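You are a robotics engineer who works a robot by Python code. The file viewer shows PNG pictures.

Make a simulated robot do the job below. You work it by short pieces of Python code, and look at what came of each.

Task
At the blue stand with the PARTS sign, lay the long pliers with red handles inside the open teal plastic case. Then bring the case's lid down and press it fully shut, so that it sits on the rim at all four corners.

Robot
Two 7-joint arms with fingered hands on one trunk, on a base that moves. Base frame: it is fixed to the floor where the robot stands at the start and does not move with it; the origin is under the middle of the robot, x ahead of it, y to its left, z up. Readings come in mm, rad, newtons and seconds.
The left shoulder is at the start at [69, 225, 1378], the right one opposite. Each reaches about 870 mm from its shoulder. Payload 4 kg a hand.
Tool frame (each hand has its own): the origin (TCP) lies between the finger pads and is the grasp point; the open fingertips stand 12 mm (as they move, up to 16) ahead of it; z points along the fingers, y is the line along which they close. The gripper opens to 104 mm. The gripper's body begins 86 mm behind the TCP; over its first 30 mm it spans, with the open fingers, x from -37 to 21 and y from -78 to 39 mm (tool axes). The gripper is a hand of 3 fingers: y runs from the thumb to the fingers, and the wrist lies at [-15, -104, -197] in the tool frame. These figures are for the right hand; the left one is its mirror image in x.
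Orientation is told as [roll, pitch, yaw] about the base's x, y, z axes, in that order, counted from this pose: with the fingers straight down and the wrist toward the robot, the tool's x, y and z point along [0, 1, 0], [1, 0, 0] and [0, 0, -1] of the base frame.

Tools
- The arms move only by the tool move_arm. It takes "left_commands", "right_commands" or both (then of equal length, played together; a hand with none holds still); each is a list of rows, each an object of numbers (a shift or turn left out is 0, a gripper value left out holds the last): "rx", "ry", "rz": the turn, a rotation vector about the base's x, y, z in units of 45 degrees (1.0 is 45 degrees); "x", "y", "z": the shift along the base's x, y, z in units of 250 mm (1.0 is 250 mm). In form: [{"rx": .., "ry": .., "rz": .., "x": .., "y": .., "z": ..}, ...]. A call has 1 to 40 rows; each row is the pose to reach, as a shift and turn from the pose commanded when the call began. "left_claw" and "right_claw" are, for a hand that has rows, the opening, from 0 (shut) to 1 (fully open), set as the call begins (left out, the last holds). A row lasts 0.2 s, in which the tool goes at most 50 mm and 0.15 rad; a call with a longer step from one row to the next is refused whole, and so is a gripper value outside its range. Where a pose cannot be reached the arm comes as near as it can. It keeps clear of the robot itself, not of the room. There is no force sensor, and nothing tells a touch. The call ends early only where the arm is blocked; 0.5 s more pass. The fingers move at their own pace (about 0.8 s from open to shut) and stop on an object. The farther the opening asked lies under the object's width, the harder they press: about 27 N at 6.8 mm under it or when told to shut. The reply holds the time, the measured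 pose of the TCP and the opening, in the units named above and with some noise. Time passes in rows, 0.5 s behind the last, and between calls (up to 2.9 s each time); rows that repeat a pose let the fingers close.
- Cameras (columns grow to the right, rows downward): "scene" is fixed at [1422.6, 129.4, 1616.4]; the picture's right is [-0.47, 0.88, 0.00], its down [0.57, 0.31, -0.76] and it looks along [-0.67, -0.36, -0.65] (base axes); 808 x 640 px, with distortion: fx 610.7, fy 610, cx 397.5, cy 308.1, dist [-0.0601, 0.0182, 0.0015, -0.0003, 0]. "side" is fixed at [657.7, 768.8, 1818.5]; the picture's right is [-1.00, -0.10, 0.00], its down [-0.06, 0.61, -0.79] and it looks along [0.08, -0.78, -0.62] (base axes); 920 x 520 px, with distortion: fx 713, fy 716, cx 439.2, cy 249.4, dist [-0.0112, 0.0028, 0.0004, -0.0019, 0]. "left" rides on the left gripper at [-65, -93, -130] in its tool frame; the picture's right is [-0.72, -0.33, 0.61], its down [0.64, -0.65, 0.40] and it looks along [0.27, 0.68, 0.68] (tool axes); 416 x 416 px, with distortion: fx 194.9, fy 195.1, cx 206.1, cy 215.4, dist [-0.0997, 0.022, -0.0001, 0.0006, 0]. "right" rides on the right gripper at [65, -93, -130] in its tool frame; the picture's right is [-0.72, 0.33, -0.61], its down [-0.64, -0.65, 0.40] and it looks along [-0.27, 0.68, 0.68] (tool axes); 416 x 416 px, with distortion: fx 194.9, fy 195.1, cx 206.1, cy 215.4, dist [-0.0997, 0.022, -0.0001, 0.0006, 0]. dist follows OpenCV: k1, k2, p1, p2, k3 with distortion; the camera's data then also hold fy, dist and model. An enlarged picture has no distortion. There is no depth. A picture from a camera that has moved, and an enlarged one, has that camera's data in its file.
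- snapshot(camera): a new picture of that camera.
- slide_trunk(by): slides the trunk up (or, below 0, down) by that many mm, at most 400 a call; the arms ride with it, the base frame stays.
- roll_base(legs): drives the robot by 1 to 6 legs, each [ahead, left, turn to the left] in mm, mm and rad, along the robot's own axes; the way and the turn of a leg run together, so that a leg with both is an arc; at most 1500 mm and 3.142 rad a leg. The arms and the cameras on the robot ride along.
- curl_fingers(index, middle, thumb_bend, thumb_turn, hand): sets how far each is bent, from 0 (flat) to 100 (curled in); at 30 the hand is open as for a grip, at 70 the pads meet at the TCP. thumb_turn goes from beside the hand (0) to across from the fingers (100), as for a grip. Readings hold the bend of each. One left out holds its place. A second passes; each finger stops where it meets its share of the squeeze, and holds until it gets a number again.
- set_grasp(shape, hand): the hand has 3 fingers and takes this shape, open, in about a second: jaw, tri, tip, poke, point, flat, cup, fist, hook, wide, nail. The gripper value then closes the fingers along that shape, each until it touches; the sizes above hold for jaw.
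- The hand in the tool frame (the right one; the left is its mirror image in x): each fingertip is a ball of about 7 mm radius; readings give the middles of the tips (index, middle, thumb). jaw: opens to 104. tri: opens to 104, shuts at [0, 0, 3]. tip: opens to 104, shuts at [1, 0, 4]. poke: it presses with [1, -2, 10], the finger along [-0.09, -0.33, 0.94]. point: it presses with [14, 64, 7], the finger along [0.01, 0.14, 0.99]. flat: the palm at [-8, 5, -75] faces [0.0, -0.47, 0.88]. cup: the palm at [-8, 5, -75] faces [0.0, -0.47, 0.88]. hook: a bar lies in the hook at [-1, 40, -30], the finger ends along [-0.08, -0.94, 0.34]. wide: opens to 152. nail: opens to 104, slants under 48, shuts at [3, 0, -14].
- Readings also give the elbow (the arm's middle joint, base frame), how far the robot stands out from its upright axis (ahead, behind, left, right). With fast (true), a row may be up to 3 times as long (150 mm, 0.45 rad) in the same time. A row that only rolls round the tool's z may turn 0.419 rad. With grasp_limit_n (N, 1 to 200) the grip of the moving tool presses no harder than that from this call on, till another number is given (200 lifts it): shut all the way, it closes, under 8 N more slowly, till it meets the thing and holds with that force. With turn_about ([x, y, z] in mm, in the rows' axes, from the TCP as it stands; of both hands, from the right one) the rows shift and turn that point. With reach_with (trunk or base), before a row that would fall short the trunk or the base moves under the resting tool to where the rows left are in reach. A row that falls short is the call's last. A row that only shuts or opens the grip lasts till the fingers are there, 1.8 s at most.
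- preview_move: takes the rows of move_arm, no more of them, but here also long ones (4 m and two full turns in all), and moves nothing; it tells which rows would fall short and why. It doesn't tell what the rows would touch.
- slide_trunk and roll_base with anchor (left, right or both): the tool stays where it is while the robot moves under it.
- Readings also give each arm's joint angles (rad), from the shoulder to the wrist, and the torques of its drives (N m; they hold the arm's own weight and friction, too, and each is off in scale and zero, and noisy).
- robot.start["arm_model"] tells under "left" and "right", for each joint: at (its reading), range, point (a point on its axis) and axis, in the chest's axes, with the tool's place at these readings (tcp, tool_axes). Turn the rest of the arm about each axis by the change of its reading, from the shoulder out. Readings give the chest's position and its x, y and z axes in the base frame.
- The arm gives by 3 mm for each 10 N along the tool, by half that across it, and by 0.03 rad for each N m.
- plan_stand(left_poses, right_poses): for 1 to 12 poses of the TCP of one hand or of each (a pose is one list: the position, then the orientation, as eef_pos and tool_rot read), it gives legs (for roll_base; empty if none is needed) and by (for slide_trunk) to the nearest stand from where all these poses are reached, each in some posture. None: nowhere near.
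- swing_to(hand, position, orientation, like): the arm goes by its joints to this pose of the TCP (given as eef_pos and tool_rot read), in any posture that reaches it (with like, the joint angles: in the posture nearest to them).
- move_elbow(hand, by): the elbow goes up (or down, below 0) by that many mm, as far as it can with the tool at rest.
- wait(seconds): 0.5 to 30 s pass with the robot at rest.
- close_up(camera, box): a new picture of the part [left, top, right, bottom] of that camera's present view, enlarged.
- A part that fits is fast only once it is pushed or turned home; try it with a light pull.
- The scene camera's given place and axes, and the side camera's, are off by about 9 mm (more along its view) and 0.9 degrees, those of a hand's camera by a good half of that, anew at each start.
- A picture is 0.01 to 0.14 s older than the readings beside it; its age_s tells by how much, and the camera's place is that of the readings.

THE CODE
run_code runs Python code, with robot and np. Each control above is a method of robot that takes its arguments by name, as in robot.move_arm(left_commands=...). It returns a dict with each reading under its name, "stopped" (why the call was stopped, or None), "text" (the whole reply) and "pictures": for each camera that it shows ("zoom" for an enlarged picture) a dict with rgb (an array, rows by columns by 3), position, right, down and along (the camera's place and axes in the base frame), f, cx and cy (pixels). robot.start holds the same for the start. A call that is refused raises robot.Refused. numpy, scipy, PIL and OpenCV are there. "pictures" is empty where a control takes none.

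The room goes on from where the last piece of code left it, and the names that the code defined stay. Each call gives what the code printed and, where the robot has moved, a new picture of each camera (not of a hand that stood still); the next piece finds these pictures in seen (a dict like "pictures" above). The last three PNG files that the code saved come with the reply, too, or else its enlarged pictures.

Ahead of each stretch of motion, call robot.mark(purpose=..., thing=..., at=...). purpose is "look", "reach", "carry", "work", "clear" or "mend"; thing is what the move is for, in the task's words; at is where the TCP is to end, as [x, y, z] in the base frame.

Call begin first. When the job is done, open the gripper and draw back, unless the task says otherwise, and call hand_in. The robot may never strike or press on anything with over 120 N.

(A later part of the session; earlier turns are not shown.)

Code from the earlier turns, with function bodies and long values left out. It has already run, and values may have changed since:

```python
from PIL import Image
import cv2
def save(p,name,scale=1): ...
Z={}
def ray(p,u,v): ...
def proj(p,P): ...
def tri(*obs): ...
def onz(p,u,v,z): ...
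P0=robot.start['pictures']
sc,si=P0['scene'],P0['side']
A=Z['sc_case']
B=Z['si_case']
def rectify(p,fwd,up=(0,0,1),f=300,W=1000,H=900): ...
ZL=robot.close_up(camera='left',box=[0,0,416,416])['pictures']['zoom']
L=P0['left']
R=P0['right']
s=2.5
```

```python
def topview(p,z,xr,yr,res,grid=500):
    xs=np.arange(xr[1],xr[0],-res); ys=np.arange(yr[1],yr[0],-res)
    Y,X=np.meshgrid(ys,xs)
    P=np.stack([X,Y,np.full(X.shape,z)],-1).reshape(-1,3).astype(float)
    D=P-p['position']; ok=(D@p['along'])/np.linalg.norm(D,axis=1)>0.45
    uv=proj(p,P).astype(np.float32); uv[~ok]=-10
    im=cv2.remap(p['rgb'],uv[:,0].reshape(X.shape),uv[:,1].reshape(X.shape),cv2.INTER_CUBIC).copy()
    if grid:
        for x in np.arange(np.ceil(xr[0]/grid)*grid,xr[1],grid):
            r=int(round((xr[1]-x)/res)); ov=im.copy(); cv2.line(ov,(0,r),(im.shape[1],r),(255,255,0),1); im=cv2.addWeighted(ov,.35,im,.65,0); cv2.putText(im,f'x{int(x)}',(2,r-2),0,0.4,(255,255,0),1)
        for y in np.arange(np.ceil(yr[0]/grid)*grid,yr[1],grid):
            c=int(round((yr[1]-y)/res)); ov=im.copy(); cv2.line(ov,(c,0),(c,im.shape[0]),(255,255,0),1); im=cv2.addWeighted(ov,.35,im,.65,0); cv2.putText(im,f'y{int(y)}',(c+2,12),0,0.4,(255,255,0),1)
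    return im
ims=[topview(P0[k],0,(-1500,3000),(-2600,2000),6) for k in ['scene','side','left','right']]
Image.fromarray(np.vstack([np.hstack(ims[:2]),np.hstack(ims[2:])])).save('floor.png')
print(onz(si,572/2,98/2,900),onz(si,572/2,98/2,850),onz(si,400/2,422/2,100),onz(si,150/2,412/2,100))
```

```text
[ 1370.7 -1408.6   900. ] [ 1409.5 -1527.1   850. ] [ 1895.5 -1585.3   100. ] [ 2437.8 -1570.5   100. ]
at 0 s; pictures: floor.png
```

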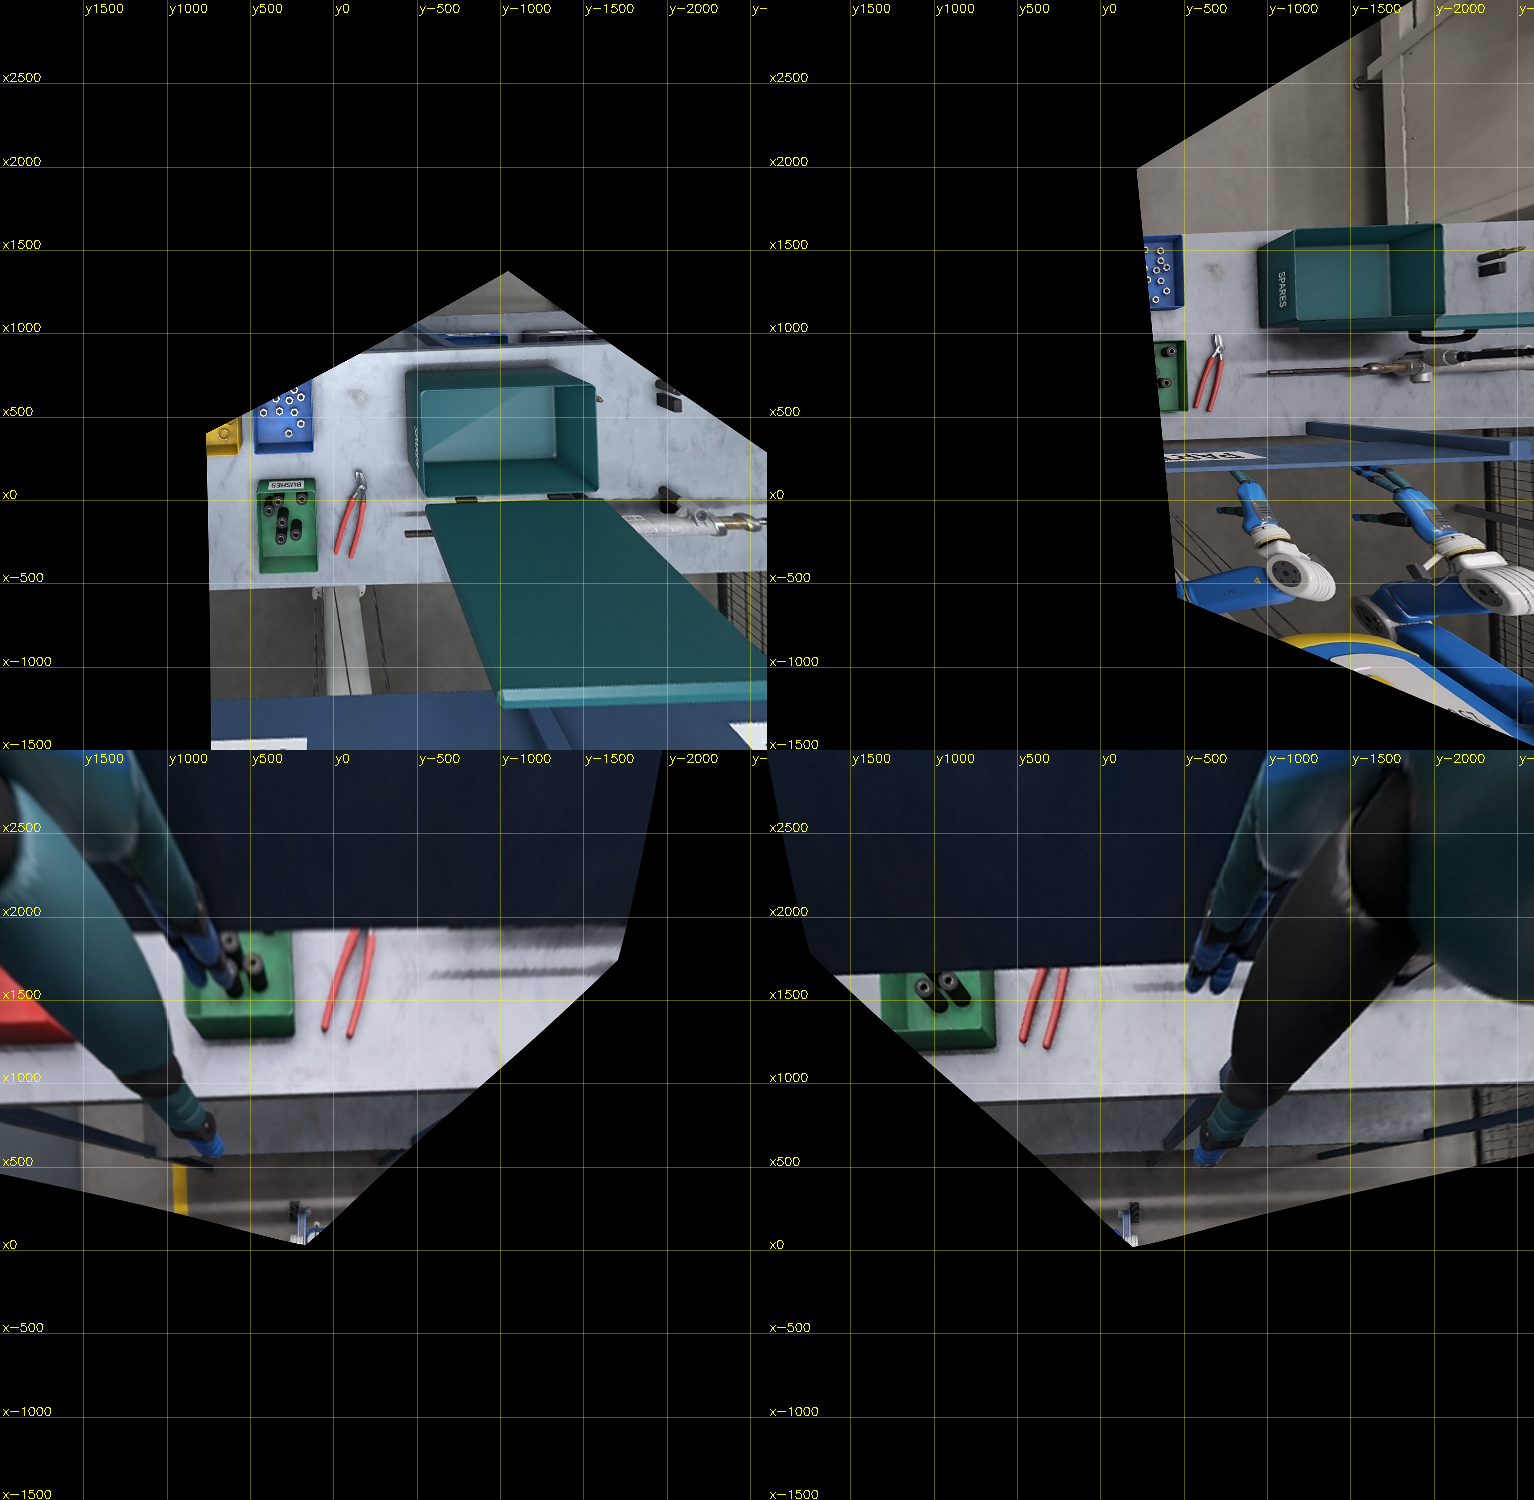

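```python
def show(r,keys=('robot x, y, heading','stands out','left_eef_pos','left_tool_rot','right_eef_pos','right_tool_rot','left_elbow','right_elbow','chest position','stopped')):
    for k in keys: print(k,r.get(k))
robot.mark(purpose="reach",thing="long pliers with red handles (drive round the stand to its front)",at=[250,370,1085])
r=robot.roll_base(legs=[[-110,350,0.55]])
print(r['text']); print(r['pictures'].keys())
```

```text
clock: 3.0
left_eef_pos: [78.5, 648.3, 1054.8]
left_tool_rot: [0.0, 0.002, 0.554]
left_grip_width: 103.7
left_shape: jaw
left_bend: [30.0, 30.0, 30.0, 97.0]
left_fingertips: [[-4.6, 58.2, 3.2], [11.3, 59.7, 4.3], [0.5, -59.1, 2.5]]
left_joint angles: [-0.037, 0.236, -0.354, 2.429, -0.042, -1.716, 0.405]
left_joint torques: [6.51, 0.91, 1.29, 5.72, -0.1, 0.52, 0.02]
left_elbow: [-280.9, 593.8, 1064.8]
right_eef_pos: [235.7, 383.7, 1085.4]
right_tool_rot: [-0.002, 0.002, 0.553]
right_grip_width: 103.4
right_shape: jaw
right_bend: [30.0, 30.0, 30.0, 97.0]
right_fingertips: [[5.8, 58.2, 3.0], [-10.9, 58.8, 4.6], [0.0, -59.5, 1.6]]
right_joint angles: [-0.016, 0.168, -0.267, 2.498, -0.033, -1.82, 0.3]
right_joint torques: [5.04, 0.56, 1.43, 4.26, -0.07, 0.85, 0.07]
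right_elbow: [21.5, 120.8, 1062.1]
trunk travel left (down, up): [-793.0, 147.0]
robot x, y, heading: [-198.6, 304.7, 0.556]
stands out: [493.0, 340.0, 356.0, 331.0]
chest position: [-198.7, 305.5, 1378.3]
chest axes: [[0.851, 0.5252, -0.0014], [-0.5252, 0.851, -0.001], [0.0007, 0.0016, 1.0]]
dict_keys([])
at 3 s; pictures: scene, right, left, side
```

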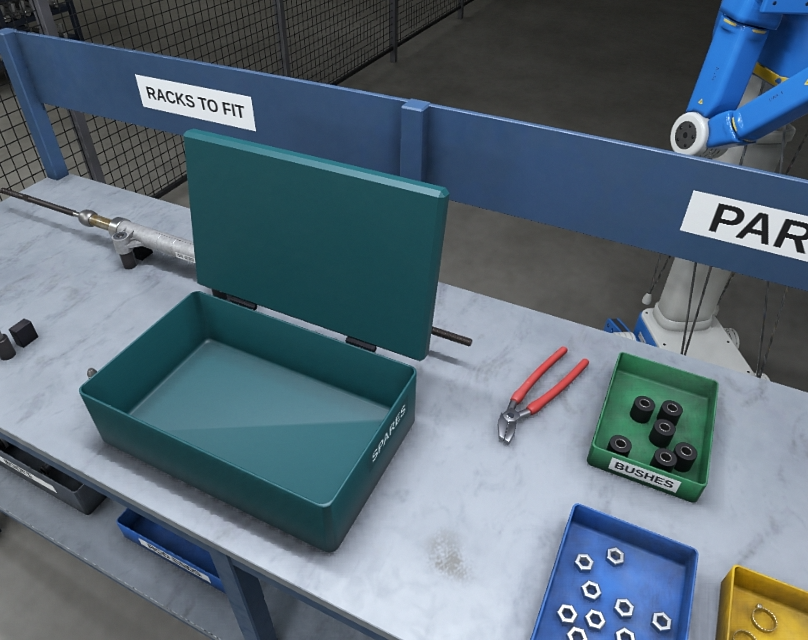

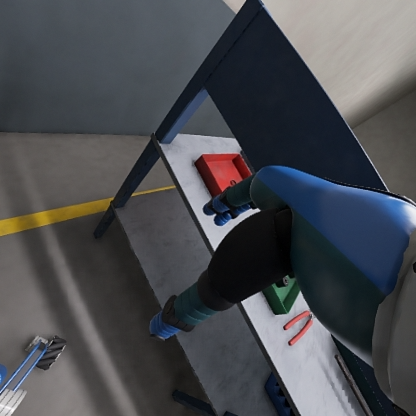

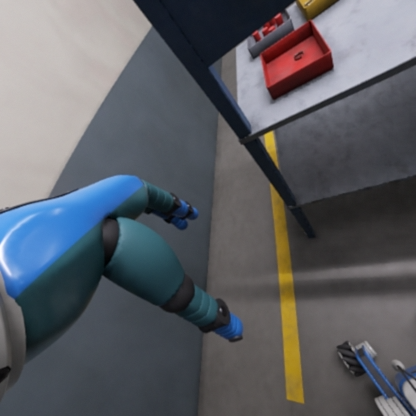

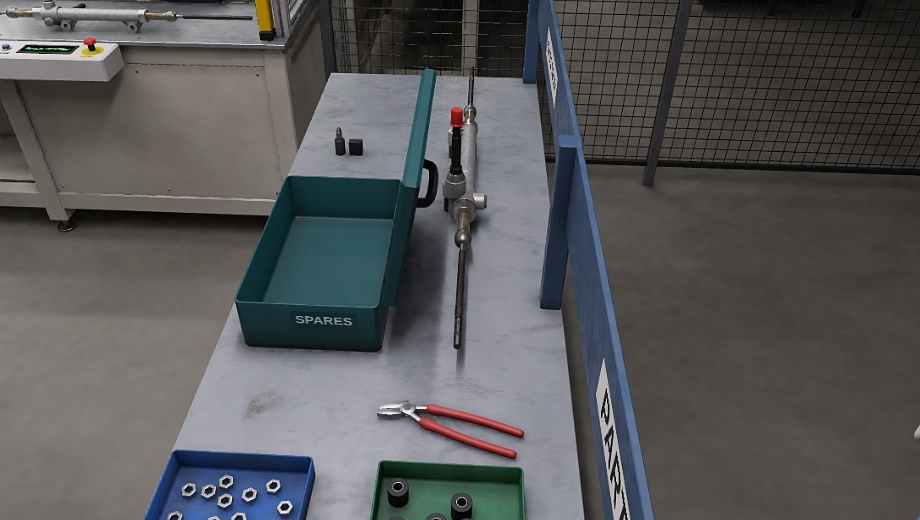

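```python
P1=dict(seen)
L1,R1=P1['left'],P1['right']
save(L1,'l.png',2.5); save(R1,'r.png',2.5)
ims=[topview(P1[k],0,(-800,3000),(-200,2000),4,250) for k in ['left','right']]
Image.fromarray(np.hstack(ims)).save('floor.png')
```

```text
at 3 s; pictures: l.png, r.png, floor.png
```

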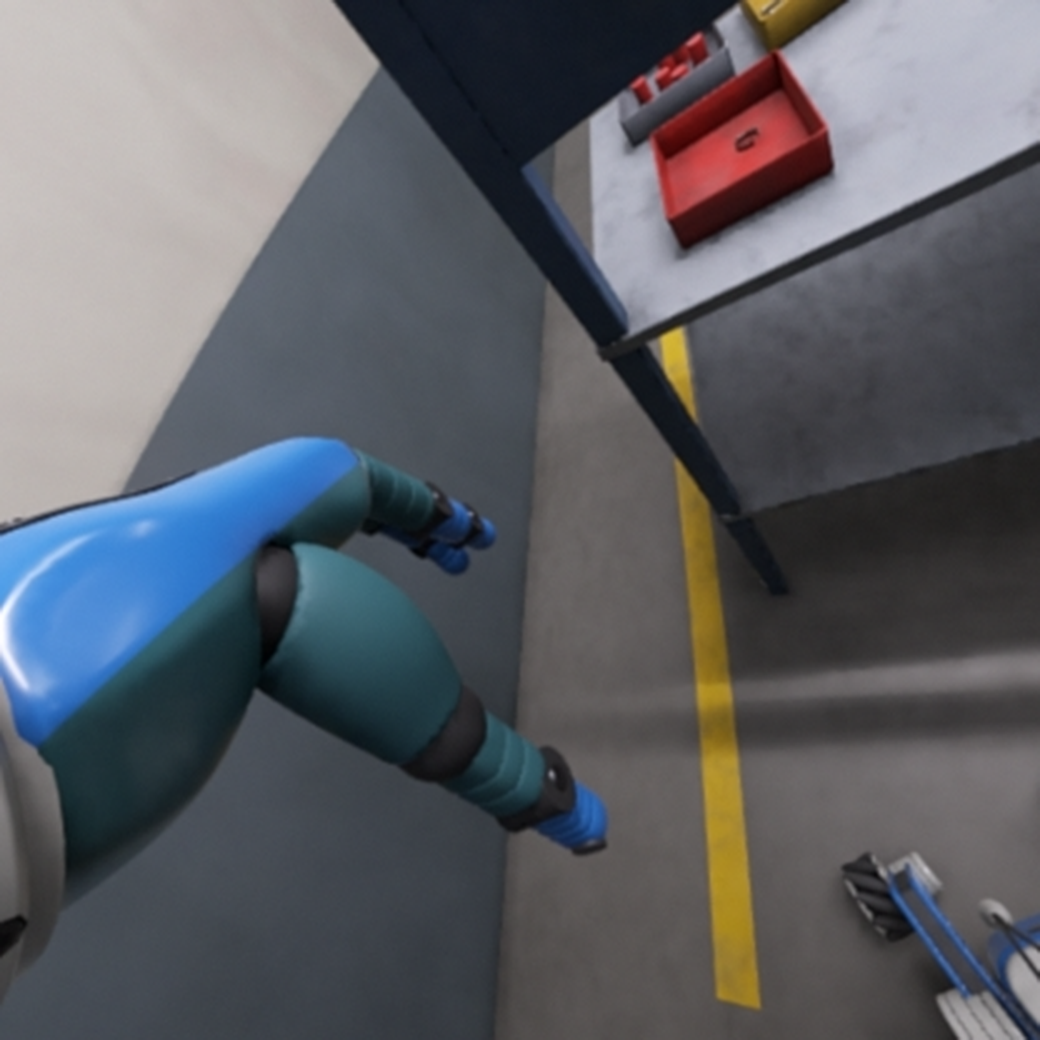

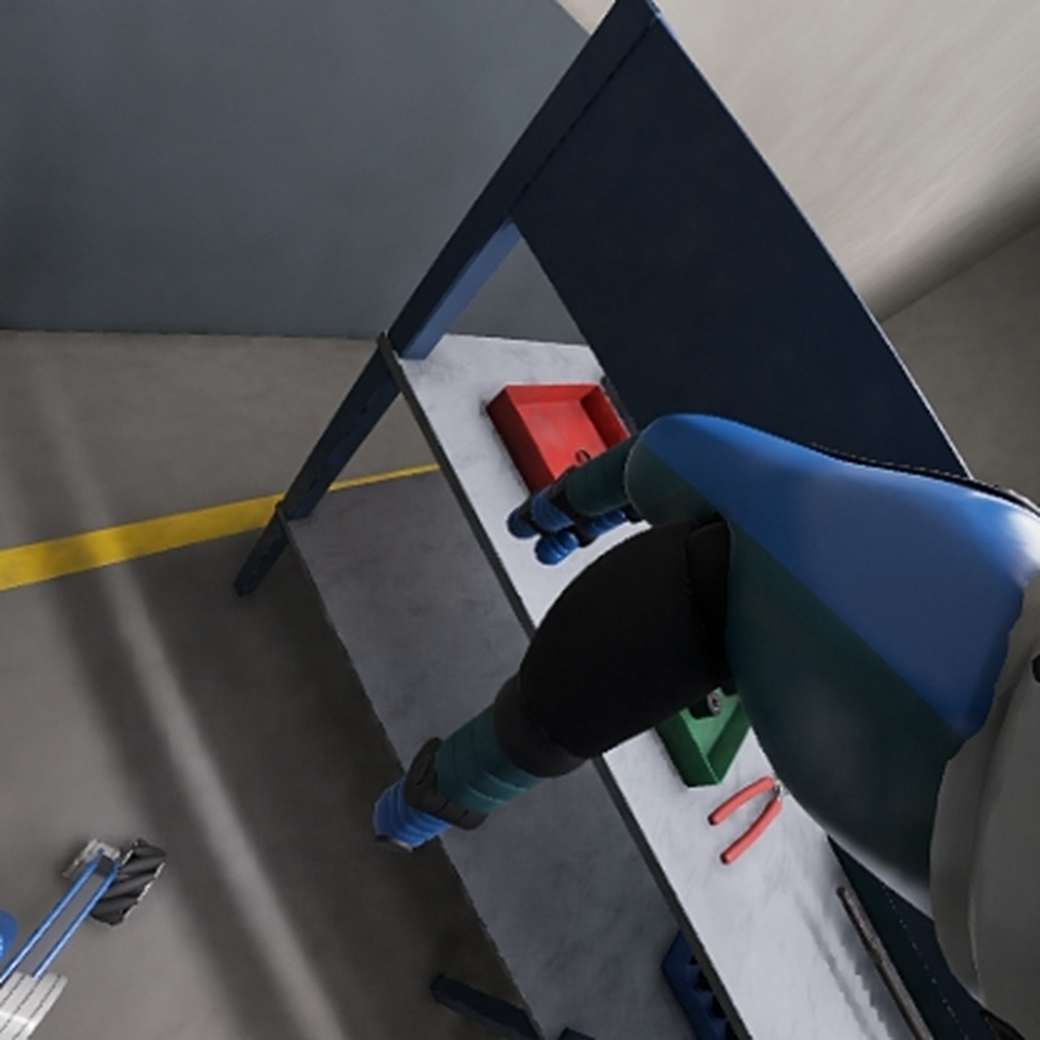

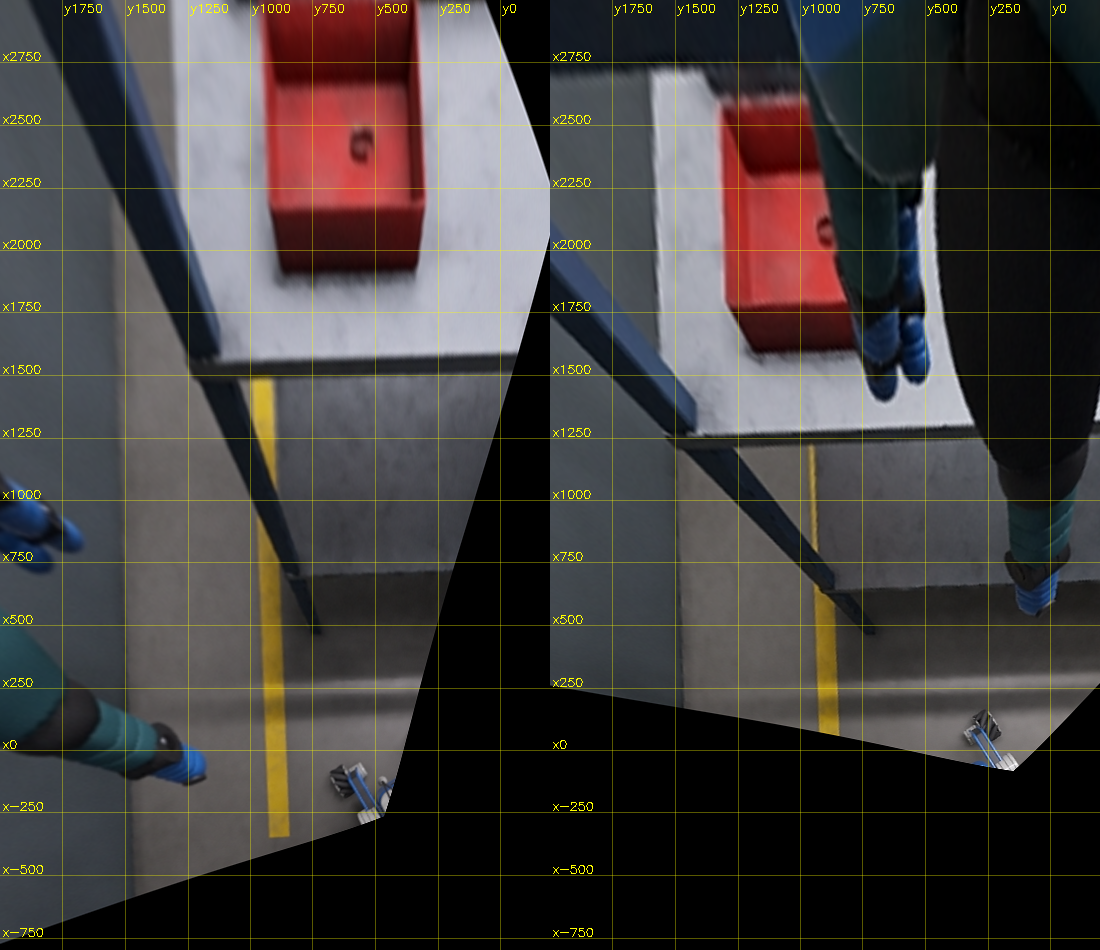

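```python
s=2.5
print('top corner',tri((L1,600/s,348/s),(R1,385/s,334/s),(L,243/s,935/s)))
print('top corner',tri((L1,600/s,348/s),(R1,385/s,334/s)))
print('shelf corner',tri((L1,722/s,517/s),(R1,279/s,504/s)))
print('foot',tri((L1,771/s,594/s),(R1,235/s,586/s)))
print('board bottom',tri((L1,523/s,166/s),(R1,511/s,220/s)))
for u,v in [(556,140),(547,290),(533,450),(520,680),(505,880),(495,1035)]: print('wallL',onz(L1,u/s,v/s,0))
for u,v in [(0,329),(150,335),(370,338)]: print('wallR',onz(R1,u/s,v/s,0))
for u,v in [(600,348),(594,255),(590,125)]: print('endL',onz(L1,u/s,v/s,850))
for u,v in [(385,334),(450,334),(585,346)]: print('endR',onz(R1,u/s,v/s,850))
from scipy.spatial.transform import Rotation as Rot
from scipy.optimize import least_squares
AM=robot.start['arm_model']
def fk(hand,q):
    m=AM[hand];Rm=np.eye(3);t=np.zeros(3);pts=[]
    for i in range(7):
        a=np.array(m['axis'][i]);a=a/np.linalg.norm(a);p=np.array(m['point'][i])
        pts.append(Rm@p+t)
        Ri=Rot.from_rotvec(a*(q[i]-m['at'][i])).as_matrix()
        t=Rm@(p-Ri@p)+t;Rm=Rm@Ri
    return Rm@np.array(m['tcp'])+t, Rm@np.array(m['tool_axes']).T, np.array(pts)
for h in ['left','right']:
    q0=np.array(AM[h]['at']);p0,Rr,pts=fk(h,q0)
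    print(h,np.linalg.norm(pts[3]-pts[1]),np.linalg.norm(pts[5]-pts[3]))
    for ey in [260,240,225,210,190]:
        sg=1 if h=='left' else -1
        def f(q):
            p,Rm,pt=fk(h,q);return np.r_[p-p0,300*Rot.from_matrix(Rm@Rr.T).as_rotvec(),pt[3,1]-sg*ey]
        q=least_squares(f,q0).x;print(ey,q.round(2),fk(h,q)[2][3].round(1))
```

```text
top corner (array([478.1, 746.2, 838.5]), [1.5, 3.6, 2.3])
top corner (array([480.9, 748. , 834.6]), [2.4, 2.4])
shelf corner (array([479.8, 749.3, 384.9]), [2.6, 2.6])
foot (array([ 517.6,  776.3, -159.6]), [8.2, 8.2])
board bottom (array([ 491.7,  707.5, 1039.1]), [1.6, 1.6])
wallL [3810.8 1598.4    0. ]
wallL [2145.3 1539.3   -0. ]
wallL [1169.2 1525.1    0. ]
wallL [ 294.4 1483.5    0. ]
wallL [-239.2 1469.5    0. ]
wallL [-576.3 1455.3    0. ]
wallR [ 170.4 1465.7    0. ]
wallR [ 474.8 1466.2    0. ]
wallR [1185.8 1500.6    0. ]
endL [464.5 741.2 850. ]
endL [647.8 752.4 850. ]
endL [1055.9  767.3  850. ]
endR [463.6 730.8 850. ]
endR [567.1 740.4 850. ]
endR [888.4 748.7 850. ]
left 321.4074672436843 321.3729609036827
260 [-0.07  0.14 -0.32  2.43 -0.1  -1.71  0.3 ] [  73.8  260.  -318.4]
240 [-0.09  0.07 -0.3   2.43 -0.13 -1.7   0.23] [  67.8  240.  -320. ]
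225 [-0.1   0.03 -0.28  2.43 -0.15 -1.69  0.18] [  63.7  225.  -320.3]
210 [-0.12 -0.02 -0.27  2.43 -0.18 -1.68  0.13] [  59.9  210.  -319.9]
190 [-0.13 -0.09 -0.25  2.42 -0.21 -1.67  0.07] [  55.6  190.  -318.2]
right 321.41606991561576 321.39914436724933
260 [-0.03  0.13 -0.26  2.5  -0.05 -1.82  0.26] [  89.1 -260.  -317.8]
240 [-0.04  0.07 -0.24  2.5  -0.09 -1.81  0.19] [  84.2 -240.  -319.6]
225 [-0.05  0.02 -0.22  2.5  -0.12 -1.81  0.14] [  80.8 -225.  -320.1]
210 [-0.06 -0.03 -0.21  2.5  -0.15 -1.8   0.09] [  77.8 -210.  -319.8]
190 [-0.08 -0.09 -0.19  2.49 -0.19 -1.79  0.03] [  74.2 -190.  -318.4]
at 3 s; pictures: none, as the robot has not moved
```

```python
robot.mark(purpose="reach",thing="long pliers with red handles (tuck the elbows for the narrow way round the stand)",at=[236,384,1085])
r=robot.move_elbow(hand='left',by=-8); print(r['text'][:300]); show(r)
r=robot.move_elbow(hand='right',by=-5); print(r['text']); 
```

```text
clock: 3.6
left_eef_pos: [78.3, 645.6, 1056.0]
left_tool_rot: [0.002, 0.002, 0.554]
left_grip_width: 103.7
left_shape: jaw
left_bend: [30.0, 30.0, 30.0, 97.0]
left_fingertips: [[-4.6, 58.2, 3.2], [11.3, 59.7, 4.3], [0.5, -59.1, 2.5]]
left_joint angles: [-0.051, 0.188, -0.337, 2.429, -0.066, -1.714, 
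robot x, y, heading [-198.4, 304.4, 0.556]
stands out [493.0, 340.0, 339.0, 333.0]
left_eef_pos [78.3, 645.6, 1056.0]
left_tool_rot [0.002, 0.002, 0.554]
right_eef_pos [236.3, 381.5, 1084.3]
right_tool_rot [0.0, 0.002, 0.553]
left_elbow [-275.4, 581.5, 1060.1]
right_elbow [24.3, 123.7, 1061.7]
chest position [-196.8, 304.1, 1377.0]
stopped None
clock: 4.1
left_eef_pos: [78.2, 645.8, 1055.8]
left_tool_rot: [0.002, 0.002, 0.554]
left_grip_width: 103.7
left_shape: jaw
left_bend: [30.0, 30.0, 30.0, 97.0]
left_fingertips: [[-4.6, 58.2, 3.2], [11.3, 59.7, 4.3], [0.5, -59.1, 2.5]]
left_joint angles: [-0.051, 0.188, -0.339, 2.429, -0.068, -1.714, 0.356]
left_joint torques: [5.68, 0.53, 1.26, 6.08, -0.07, 0.52, 0.04]
left_elbow: [-276.3, 582.8, 1061.7]
right_eef_pos: [236.3, 381.8, 1084.4]
right_tool_rot: [0.0, 0.002, 0.553]
right_grip_width: 103.4
right_shape: jaw
right_bend: [30.0, 30.0, 30.0, 97.0]
right_fingertips: [[5.8, 58.2, 3.0], [-10.9, 58.8, 4.6], [0.0, -59.5, 1.6]]
right_joint angles: [-0.014, 0.168, -0.265, 2.498, -0.031, -1.82, 0.3]
right_joint torques: [4.73, 0.6, 0.93, 4.44, -0.13, 0.83, 0.06]
right_elbow: [24.3, 123.7, 1061.7]
trunk travel left (down, up): [-793.0, 147.0]
robot x, y, heading: [-198.4, 304.4, 0.556]
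stands out: [493.0, 340.0, 340.0, 332.0]
chest position: [-196.9, 304.3, 1377.0]
chest axes: [[0.851, 0.5251, -0.0013], [-0.5251, 0.851, 0.0], [0.0011, 0.0007, 1.0]]
at 4 s; pictures: scene, side
```

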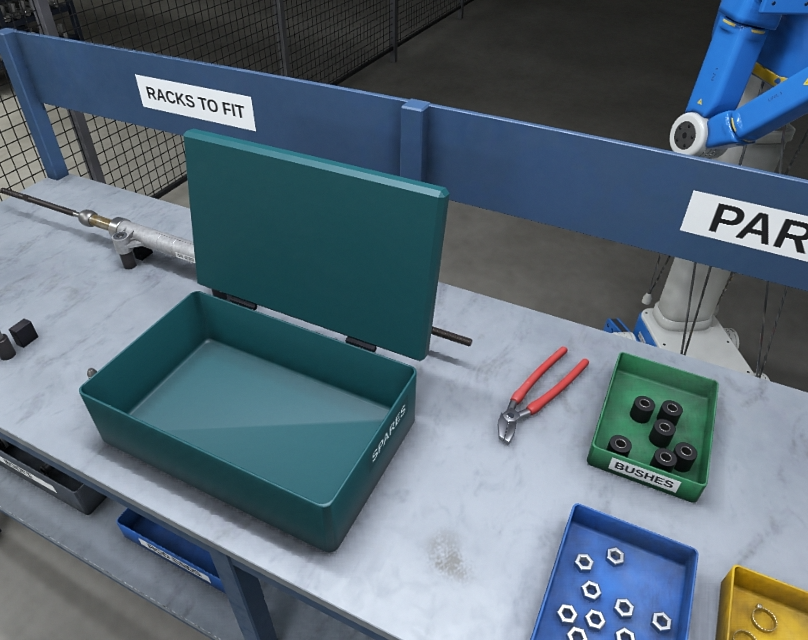

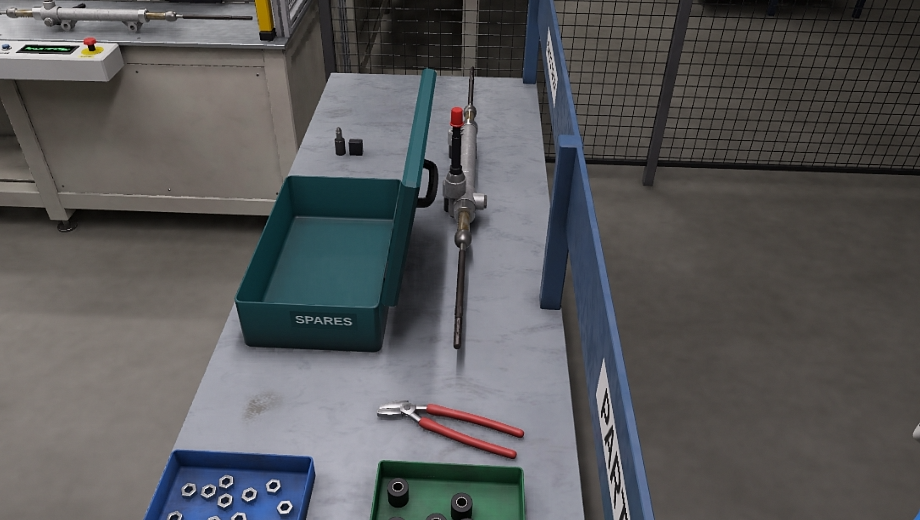

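```python
def like_for(h,r,ey):
    q0=np.array(r[h+'_joint angles']);p0,Rr,pts=fk(h,q0);sg=1 if h=='left' else -1
    def f(q):
        p,Rm,pt=fk(h,q);return np.r_[p-p0,300*Rot.from_matrix(Rm@Rr.T).as_rotvec(),pt[3,1]-sg*ey]
    return least_squares(f,q0).x
ql=like_for('left',r,228);qr=like_for('right',r,228);print(ql,qr)
try:
    r=robot.swing_to(hand='left',position=list(r['left_eef_pos']),orientation=list(r['left_tool_rot']),like=[float(x) for x in ql]); show(r); print(r['left_joint angles'])
    if r['stands out'][2]<330:
        r=robot.swing_to(hand='right',position=list(r['right_eef_pos']),orientation=list(r['right_tool_rot']),like=[float(x) for x in qr]); show(r); print(r['right_joint angles'])
except robot.Refused as e: print('refused',e)
```

```text
[-0.09857215  0.03484115 -0.28692047  2.42596724 -0.14861281 -1.69618529
  0.19467677] [-0.0473375   0.02888018 -0.22318476  2.49586671 -0.1138562  -1.80936327
  0.15272547]
robot x, y, heading [-198.4, 304.4, 0.556]
stands out [492.0, 340.0, 336.0, 332.0]
left_eef_pos [79.6, 646.2, 1056.6]
left_tool_rot [0.002, 0.002, 0.554]
right_eef_pos [236.3, 381.7, 1084.3]
right_tool_rot [0.0, 0.002, 0.553]
left_elbow [-272.9, 576.7, 1061.2]
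right_elbow [24.3, 123.7, 1061.7]
chest position [-196.9, 304.3, 1377.0]
stopped None
[-0.056, 0.176, -0.337, 2.433, -0.077, -1.716, 0.346]
at 6 s; pictures: scene, side
```

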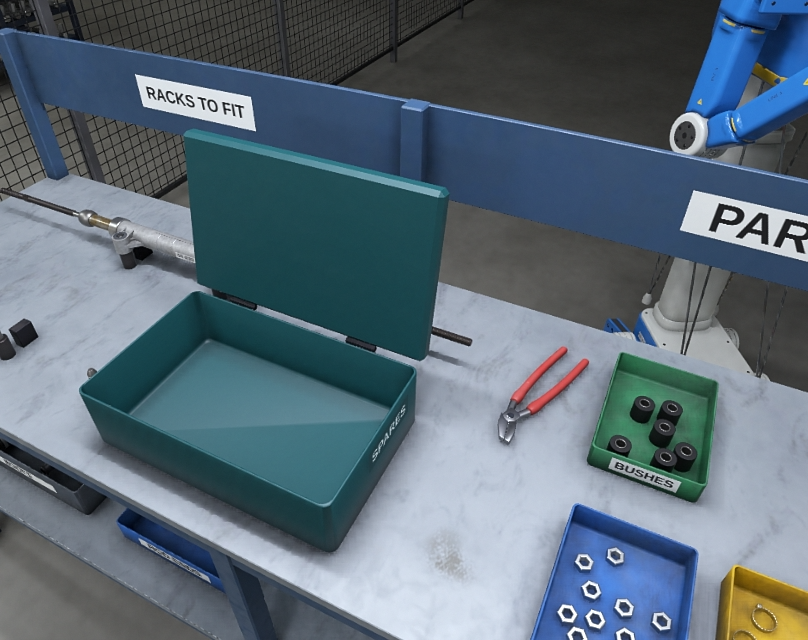

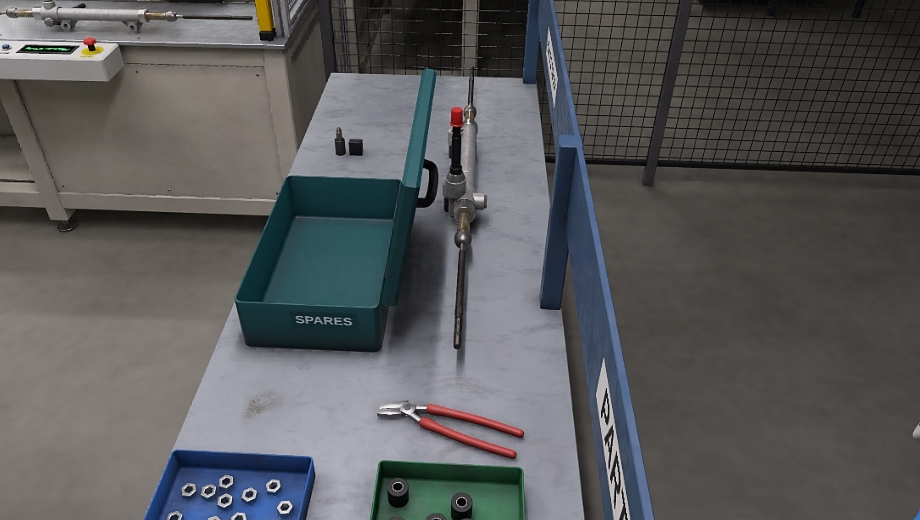

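```python
def wrap(a): return (a+np.pi)%(2*np.pi)-np.pi
def R2(t): return np.array([[np.cos(t),-np.sin(t)],[np.sin(t),np.cos(t)]])
def arcM(t):
    if abs(t)<1e-6: return np.eye(2)
    return np.array([[np.sin(t),-(1-np.cos(t))],[1-np.cos(t),np.sin(t)]])/t
def leg_to(a,b):
    t=b[2]-a[2];d=R2(-a[2])@(np.array(b[:2],float)-np.array(a[:2],float))
    v=np.linalg.solve(arcM(t),d);return [float(v[0]),float(v[1]),float(t)]
def leg_path(a,leg,n=30):
    out=[]
    for s in np.linspace(0,1,n):
        d=R2(a[2])@arcM(leg[2]*s)@(np.array(leg[:2])*s);out.append([a[0]+d[0],a[1]+d[1],a[2]+leg[2]*s])
    return np.array(out)
# robot outline: (x,y,radius,high?)
OUT=[(470,146,30,1),(465,-160,30,1),(75,272,64,1),(92,-270,62,1),(69,225,85,2),(69,-225,85,2),(289,210,55,0),(289,-210,55,0),(-289,210,55,0),(-289,-210,55,0)]
TH=0.033
def to_room(P): # u along wall from stand's back corner, v to the left of stand's end
    return (np.atleast_2d(P)-np.array([470,745]))@R2(TH)
def rect_d(p,u0,u1,v0,v1):
    dx=max(u0-p[0],0,p[0]-u1);dy=max(v0-p[1],0,p[1]-v1);return np.hypot(dx,dy)
def clear(path,OUT=OUT,W=735):
    res={}
    for i,(x,y,rad,hi) in enumerate(OUT):
        P=to_room([p[:2]+R2(p[2])@np.array([x,y]) for p in path])
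        wall=(W-P[:,1]-rad).min()
        st=min(rect_d(p,0,50 if hi else 670,-2120,0) for p in P)-rad
        res[(x,y)]=(round(wall),round(st))
    return res
a=np.array(r['robot x, y, heading']);b=[-70,1075,TH]
lg=leg_to(a,b);print(lg,clear(leg_path(a,lg)))
```

```text
[350.52884460369415, 708.197904396146, -0.523] {(470, 146): (211, 287), (465, -160): (517, 109), (75, 272): (51, 639), (92, -270): (595, 382), (69, 225): (77, 595), (69, -225): (527, 391), (289, 210): (122, 441), (289, -210): (542, 219), (-289, 210): (122, 923), (-289, -210): (542, 773)}
at 6 s; pictures: none, as the robot has not moved
```

```python
robot.mark(purpose="reach",thing="long pliers with red handles (drive round the stand to its front)",at=[345,928,1085])
r=robot.roll_base(legs=[lg]); show(r)
```

```text
robot x, y, heading [-65.7, 1072.2, 0.03]
stands out [491.0, 347.0, 335.0, 334.0]
left_eef_pos [342.0, 1230.7, 1056.3]
left_tool_rot [0.002, 0.002, 0.031]
right_eef_pos [346.6, 925.4, 1084.1]
right_tool_rot [-0.002, 0.002, 0.031]
left_elbow [0.0, 1346.7, 1061.5]
right_elbow [32.9, 804.1, 1064.8]
chest position [-67.6, 1073.3, 1378.5]
stopped None
at 10 s; pictures: scene, right, left, side
```

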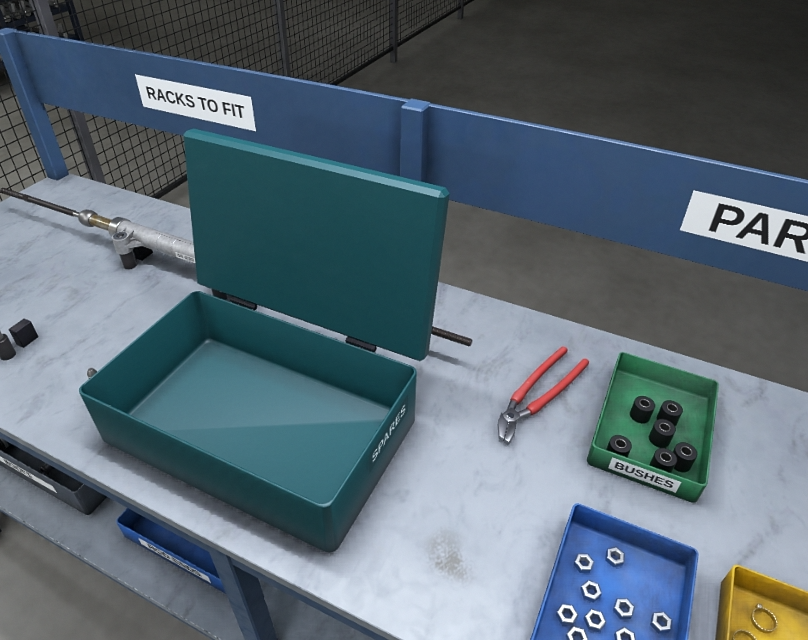

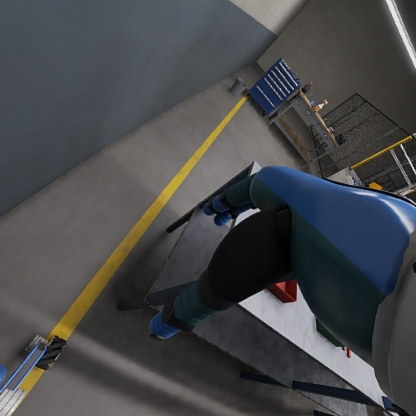

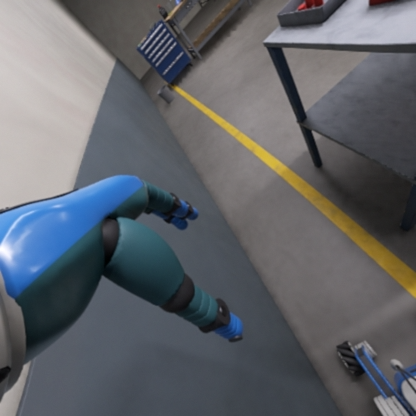

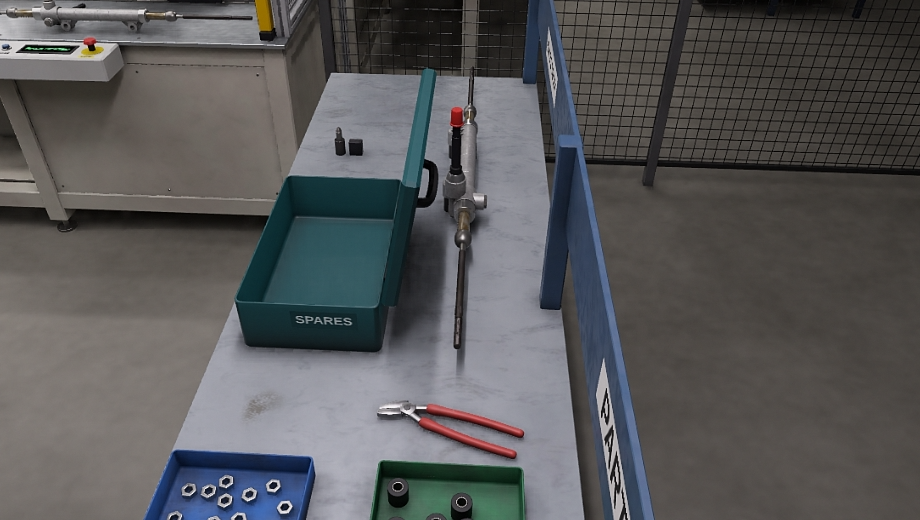

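```python
P2=dict(seen)
L2,R2p=P2['left'],P2['right']
save(L2,'l.png',2.5); save(R2p,'r.png',2.5)
ims=[topview(P2[k],0,(-200,3200),(-1200,1800),4,250) for k in ['left','right']]
Image.fromarray(np.hstack(ims)).save('floor.png')
```

```text
at 10 s; pictures: l.png, r.png, floor.png
```

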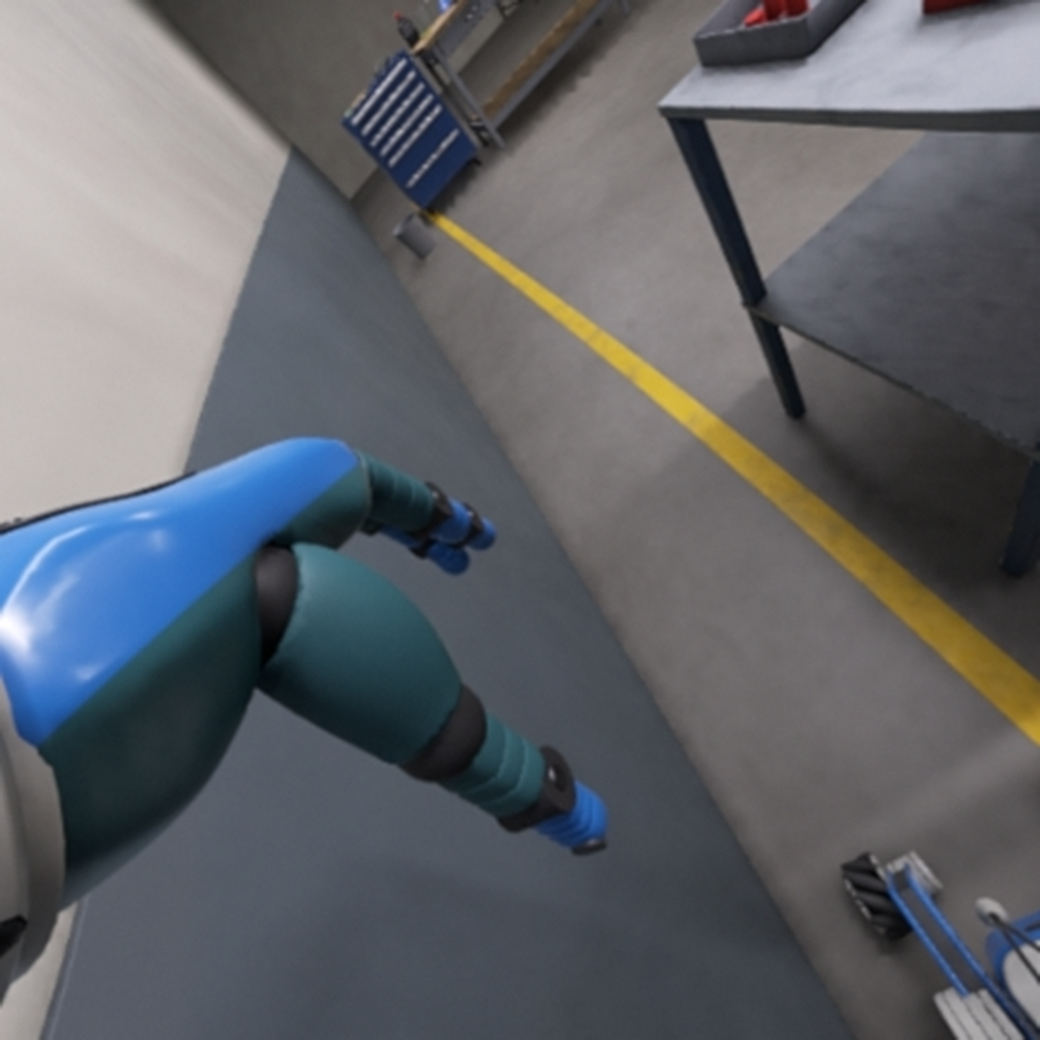

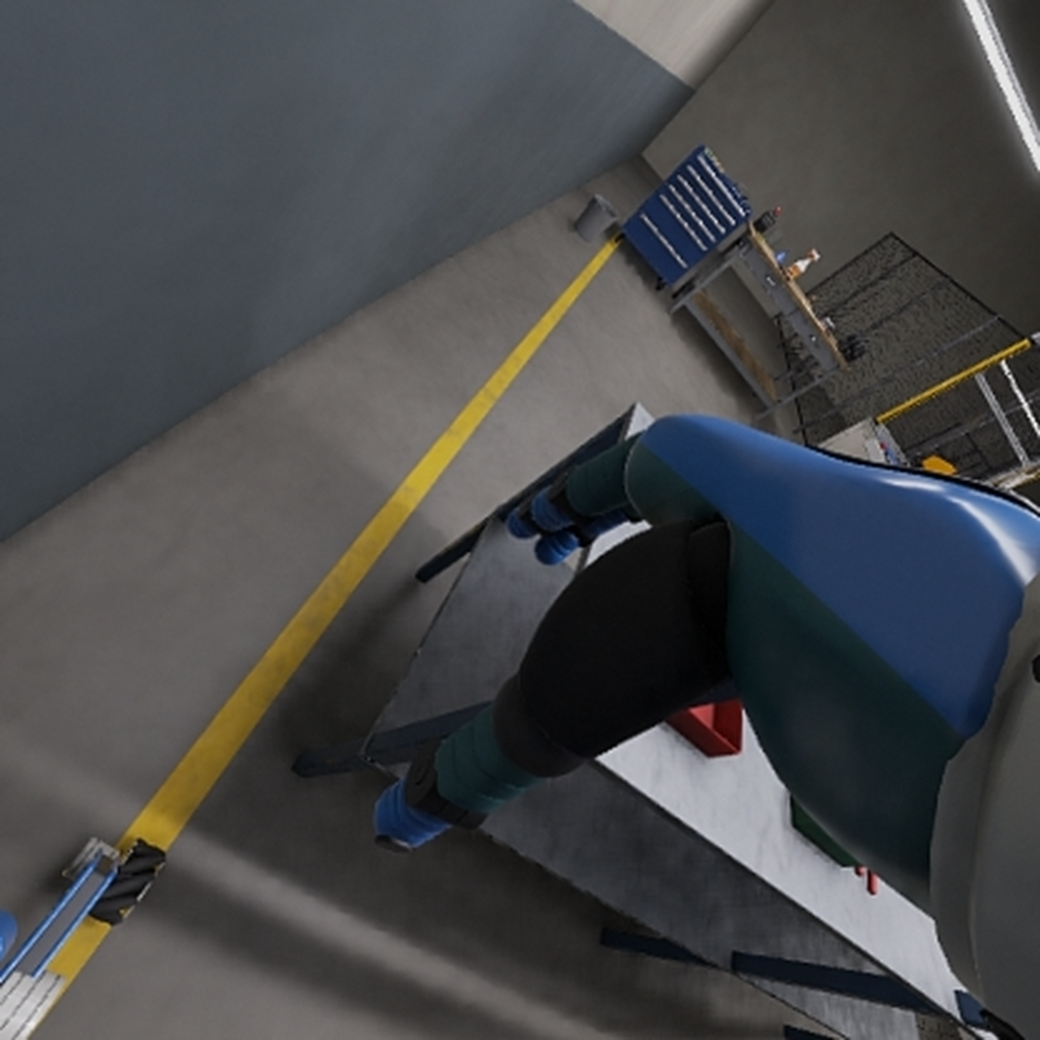

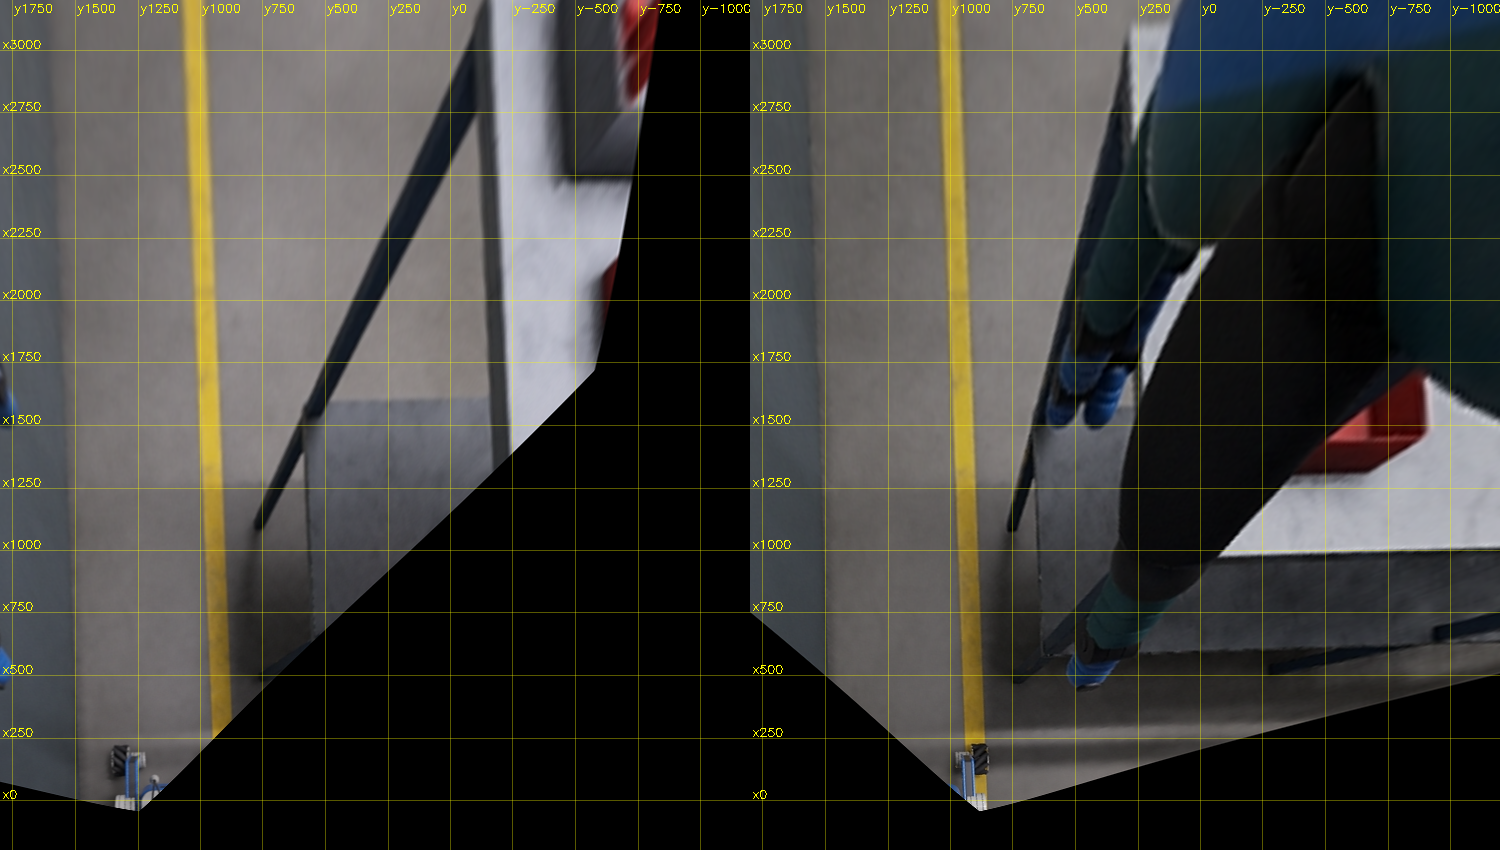

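```python
s=2.5
def wall_edge(p,z=0):
    im=topview(p,z,(0,2600),(1300,1700),2,0).astype(float)
    out=[]
    for x in [100,300,500,700,1000,1300,1600,2000,2400]:
        row=int((2600-x)/2); seg=im[row-10:row+10].mean(0)
        if seg.sum(1).min()<5: continue
        c=seg[:,0]-seg[:,2]; g=np.convolve(c,[1]*8+[-1]*8,'same'); g[:12]=0;g[-12:]=0
        y=1700-2*np.argmax(g); out.append((x,y,int(round(to_room([x,y])[0,1]))))
    return out
for n,p in dict(L0=L,L1=L1,R1=R1,L2=L2,R2=R2p).items(): print(n,wall_edge(p))
X,e=tri((L2,659/s,105/s),(R2p,638/s,403/s));print('front corner',X,e,to_room(X[:2]))
for u,v in [(659,105),(850,111),(1035,113)]:
    for z in (840,850):
        X=onz(L2,u/s,v/s,z);print('edge',X,to_room(X[:2]))
for p,u,v in [(L2,787,413),(L2,1003,568),(R2p,416,576),(R2p,292,768),(L1,771,594),(R1,235,586)]:
    X=onz(p,u/s,v/s,0);print('foot',X,to_room(X[:2]))
print('wheel',tri((L2,865/s,855/s),(L,865/s,855/s)) if 0 else '')
```

```text
L0 [(500, np.int64(1524), 778), (700, np.int64(1348), 595), (1000, np.int64(1510), 747), (1300, np.int64(1648), 875), (1600, np.int64(1658), 875), (2000, np.int64(1528), 732), (2400, np.int64(1540), 731)]
L1 [(100, np.int64(1406), 673), (300, np.int64(1494), 754), (500, np.int64(1500), 754), (700, np.int64(1506), 753), (1000, np.int64(1518), 755), (1300, np.int64(1528), 755), (1600, np.int64(1534), 751), (2000, np.int64(1554), 758), (2400, np.int64(1356), 547)]
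R1 [(300, np.int64(1470), 730), (500, np.int64(1478), 732), (700, np.int64(1486), 733), (1000, np.int64(1492), 729), (1300, np.int64(1408), 635), (1600, np.int64(1580), 797), (2000, np.int64(1326), 530), (2400, np.int64(1326), 517)]
L2 [(100, np.int64(1486), 753), (300, np.int64(1494), 754), (500, np.int64(1500), 754), (700, np.int64(1508), 755), (1000, np.int64(1518), 755), (1300, np.int64(1530), 757), (1600, np.int64(1546), 763), (2000, np.int64(1560), 764), (2400, np.int64(1574), 765)]
R2 [(700, np.int64(1494), 741), (1000, np.int64(1506), 743), (1300, np.int64(1516), 743), (1600, np.int64(1526), 743), (2000, np.int64(1540), 744), (2400, np.int64(1550), 741)]
front corner [1180.9  750.4  815.7] [0.2, 0.2] [[710.69111774 -18.05838233]]
edge [1119.1  777.8  840. ] [[649.82880068  11.36572959]]
edge [1093.9  789.   850. ] [[625.01205375  23.39108082]]
edge [750.2 765.1 840. ] [[280.71062456  10.84413471]]
edge [735.7 776.6 850. ] [[266.59795022  22.81628668]]
edge [576.4 759.6 840. ] [[106.82378302  11.08148827]]
edge [566.9 771.3 850. ] [[97.71498522 23.0885613 ]]
foot [1115.6  783.2    0. ] [[646.50887391  16.8782686 ]]
foot [502.8 762.7   0. ] [[33.36613601 16.60815967]]
foot [1078.4  764.6    0. ] [[ 6.08715439e+02 -4.84227418e-01]]
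foot [470.6 747.3   0. ] [[0.67555955 2.27895136]]
foot [466.2 753.6   0. ] [[-3.51418259  8.72069497]]
foot [465.5 726.4   0. ] [[ -5.11123857 -18.44140017]]
wheel
at 10 s; pictures: none, as the robot has not moved
```

```python
def from_room(u,v,h=0): 
    p=np.array([470,745])+R2(TH)@np.array([u,v]);return [p[0],p[1],TH+h]
a=np.array(r['robot x, y, heading']);b=from_room(-200,376)
lg=leg_to(a,b);print(lg,clear(leg_path(a,lg),W=748))
robot.mark(purpose="reach",thing="long pliers with red handles (drive round the stand to its front)",at=[674,968,1085])
r=robot.roll_base(legs=[lg]); show(r); print(to_room(r['robot x, y, heading'][:2]), to_room(r['right_elbow'][:2]),to_room(r['left_elbow'][:2]))
```

```text
[324.5654991389685, 31.790148201752015, 0.0030000000000000027] {(470, 146): (196, 462), (465, -160): (502, 158), (75, 272): (36, 596), (92, -270): (580, 89), (69, 225): (62, 530), (69, -225): (512, 115), (289, 210): (107, 519), (289, -210): (527, 101), (-289, 210): (107, 708), (-289, -210): (527, 461)}
robot x, y, heading [249.6, 1112.4, 0.035]
stands out [493.0, 337.0, 336.0, 332.0]
left_eef_pos [664.3, 1275.6, 1054.5]
left_tool_rot [-0.001, 0.003, 0.031]
right_eef_pos [669.9, 968.7, 1084.8]
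right_tool_rot [0.0, 0.004, 0.032]
left_elbow [321.9, 1390.0, 1060.4]
right_elbow [354.3, 846.6, 1061.9]
chest position [256.0, 1117.3, 1378.5]
stopped None
[[-208.15800351  374.47184884]] [[-112.28481557  105.36209087]] [[-126.73822989  649.53524237]]
at 13 s; pictures: scene, right, left, side
```

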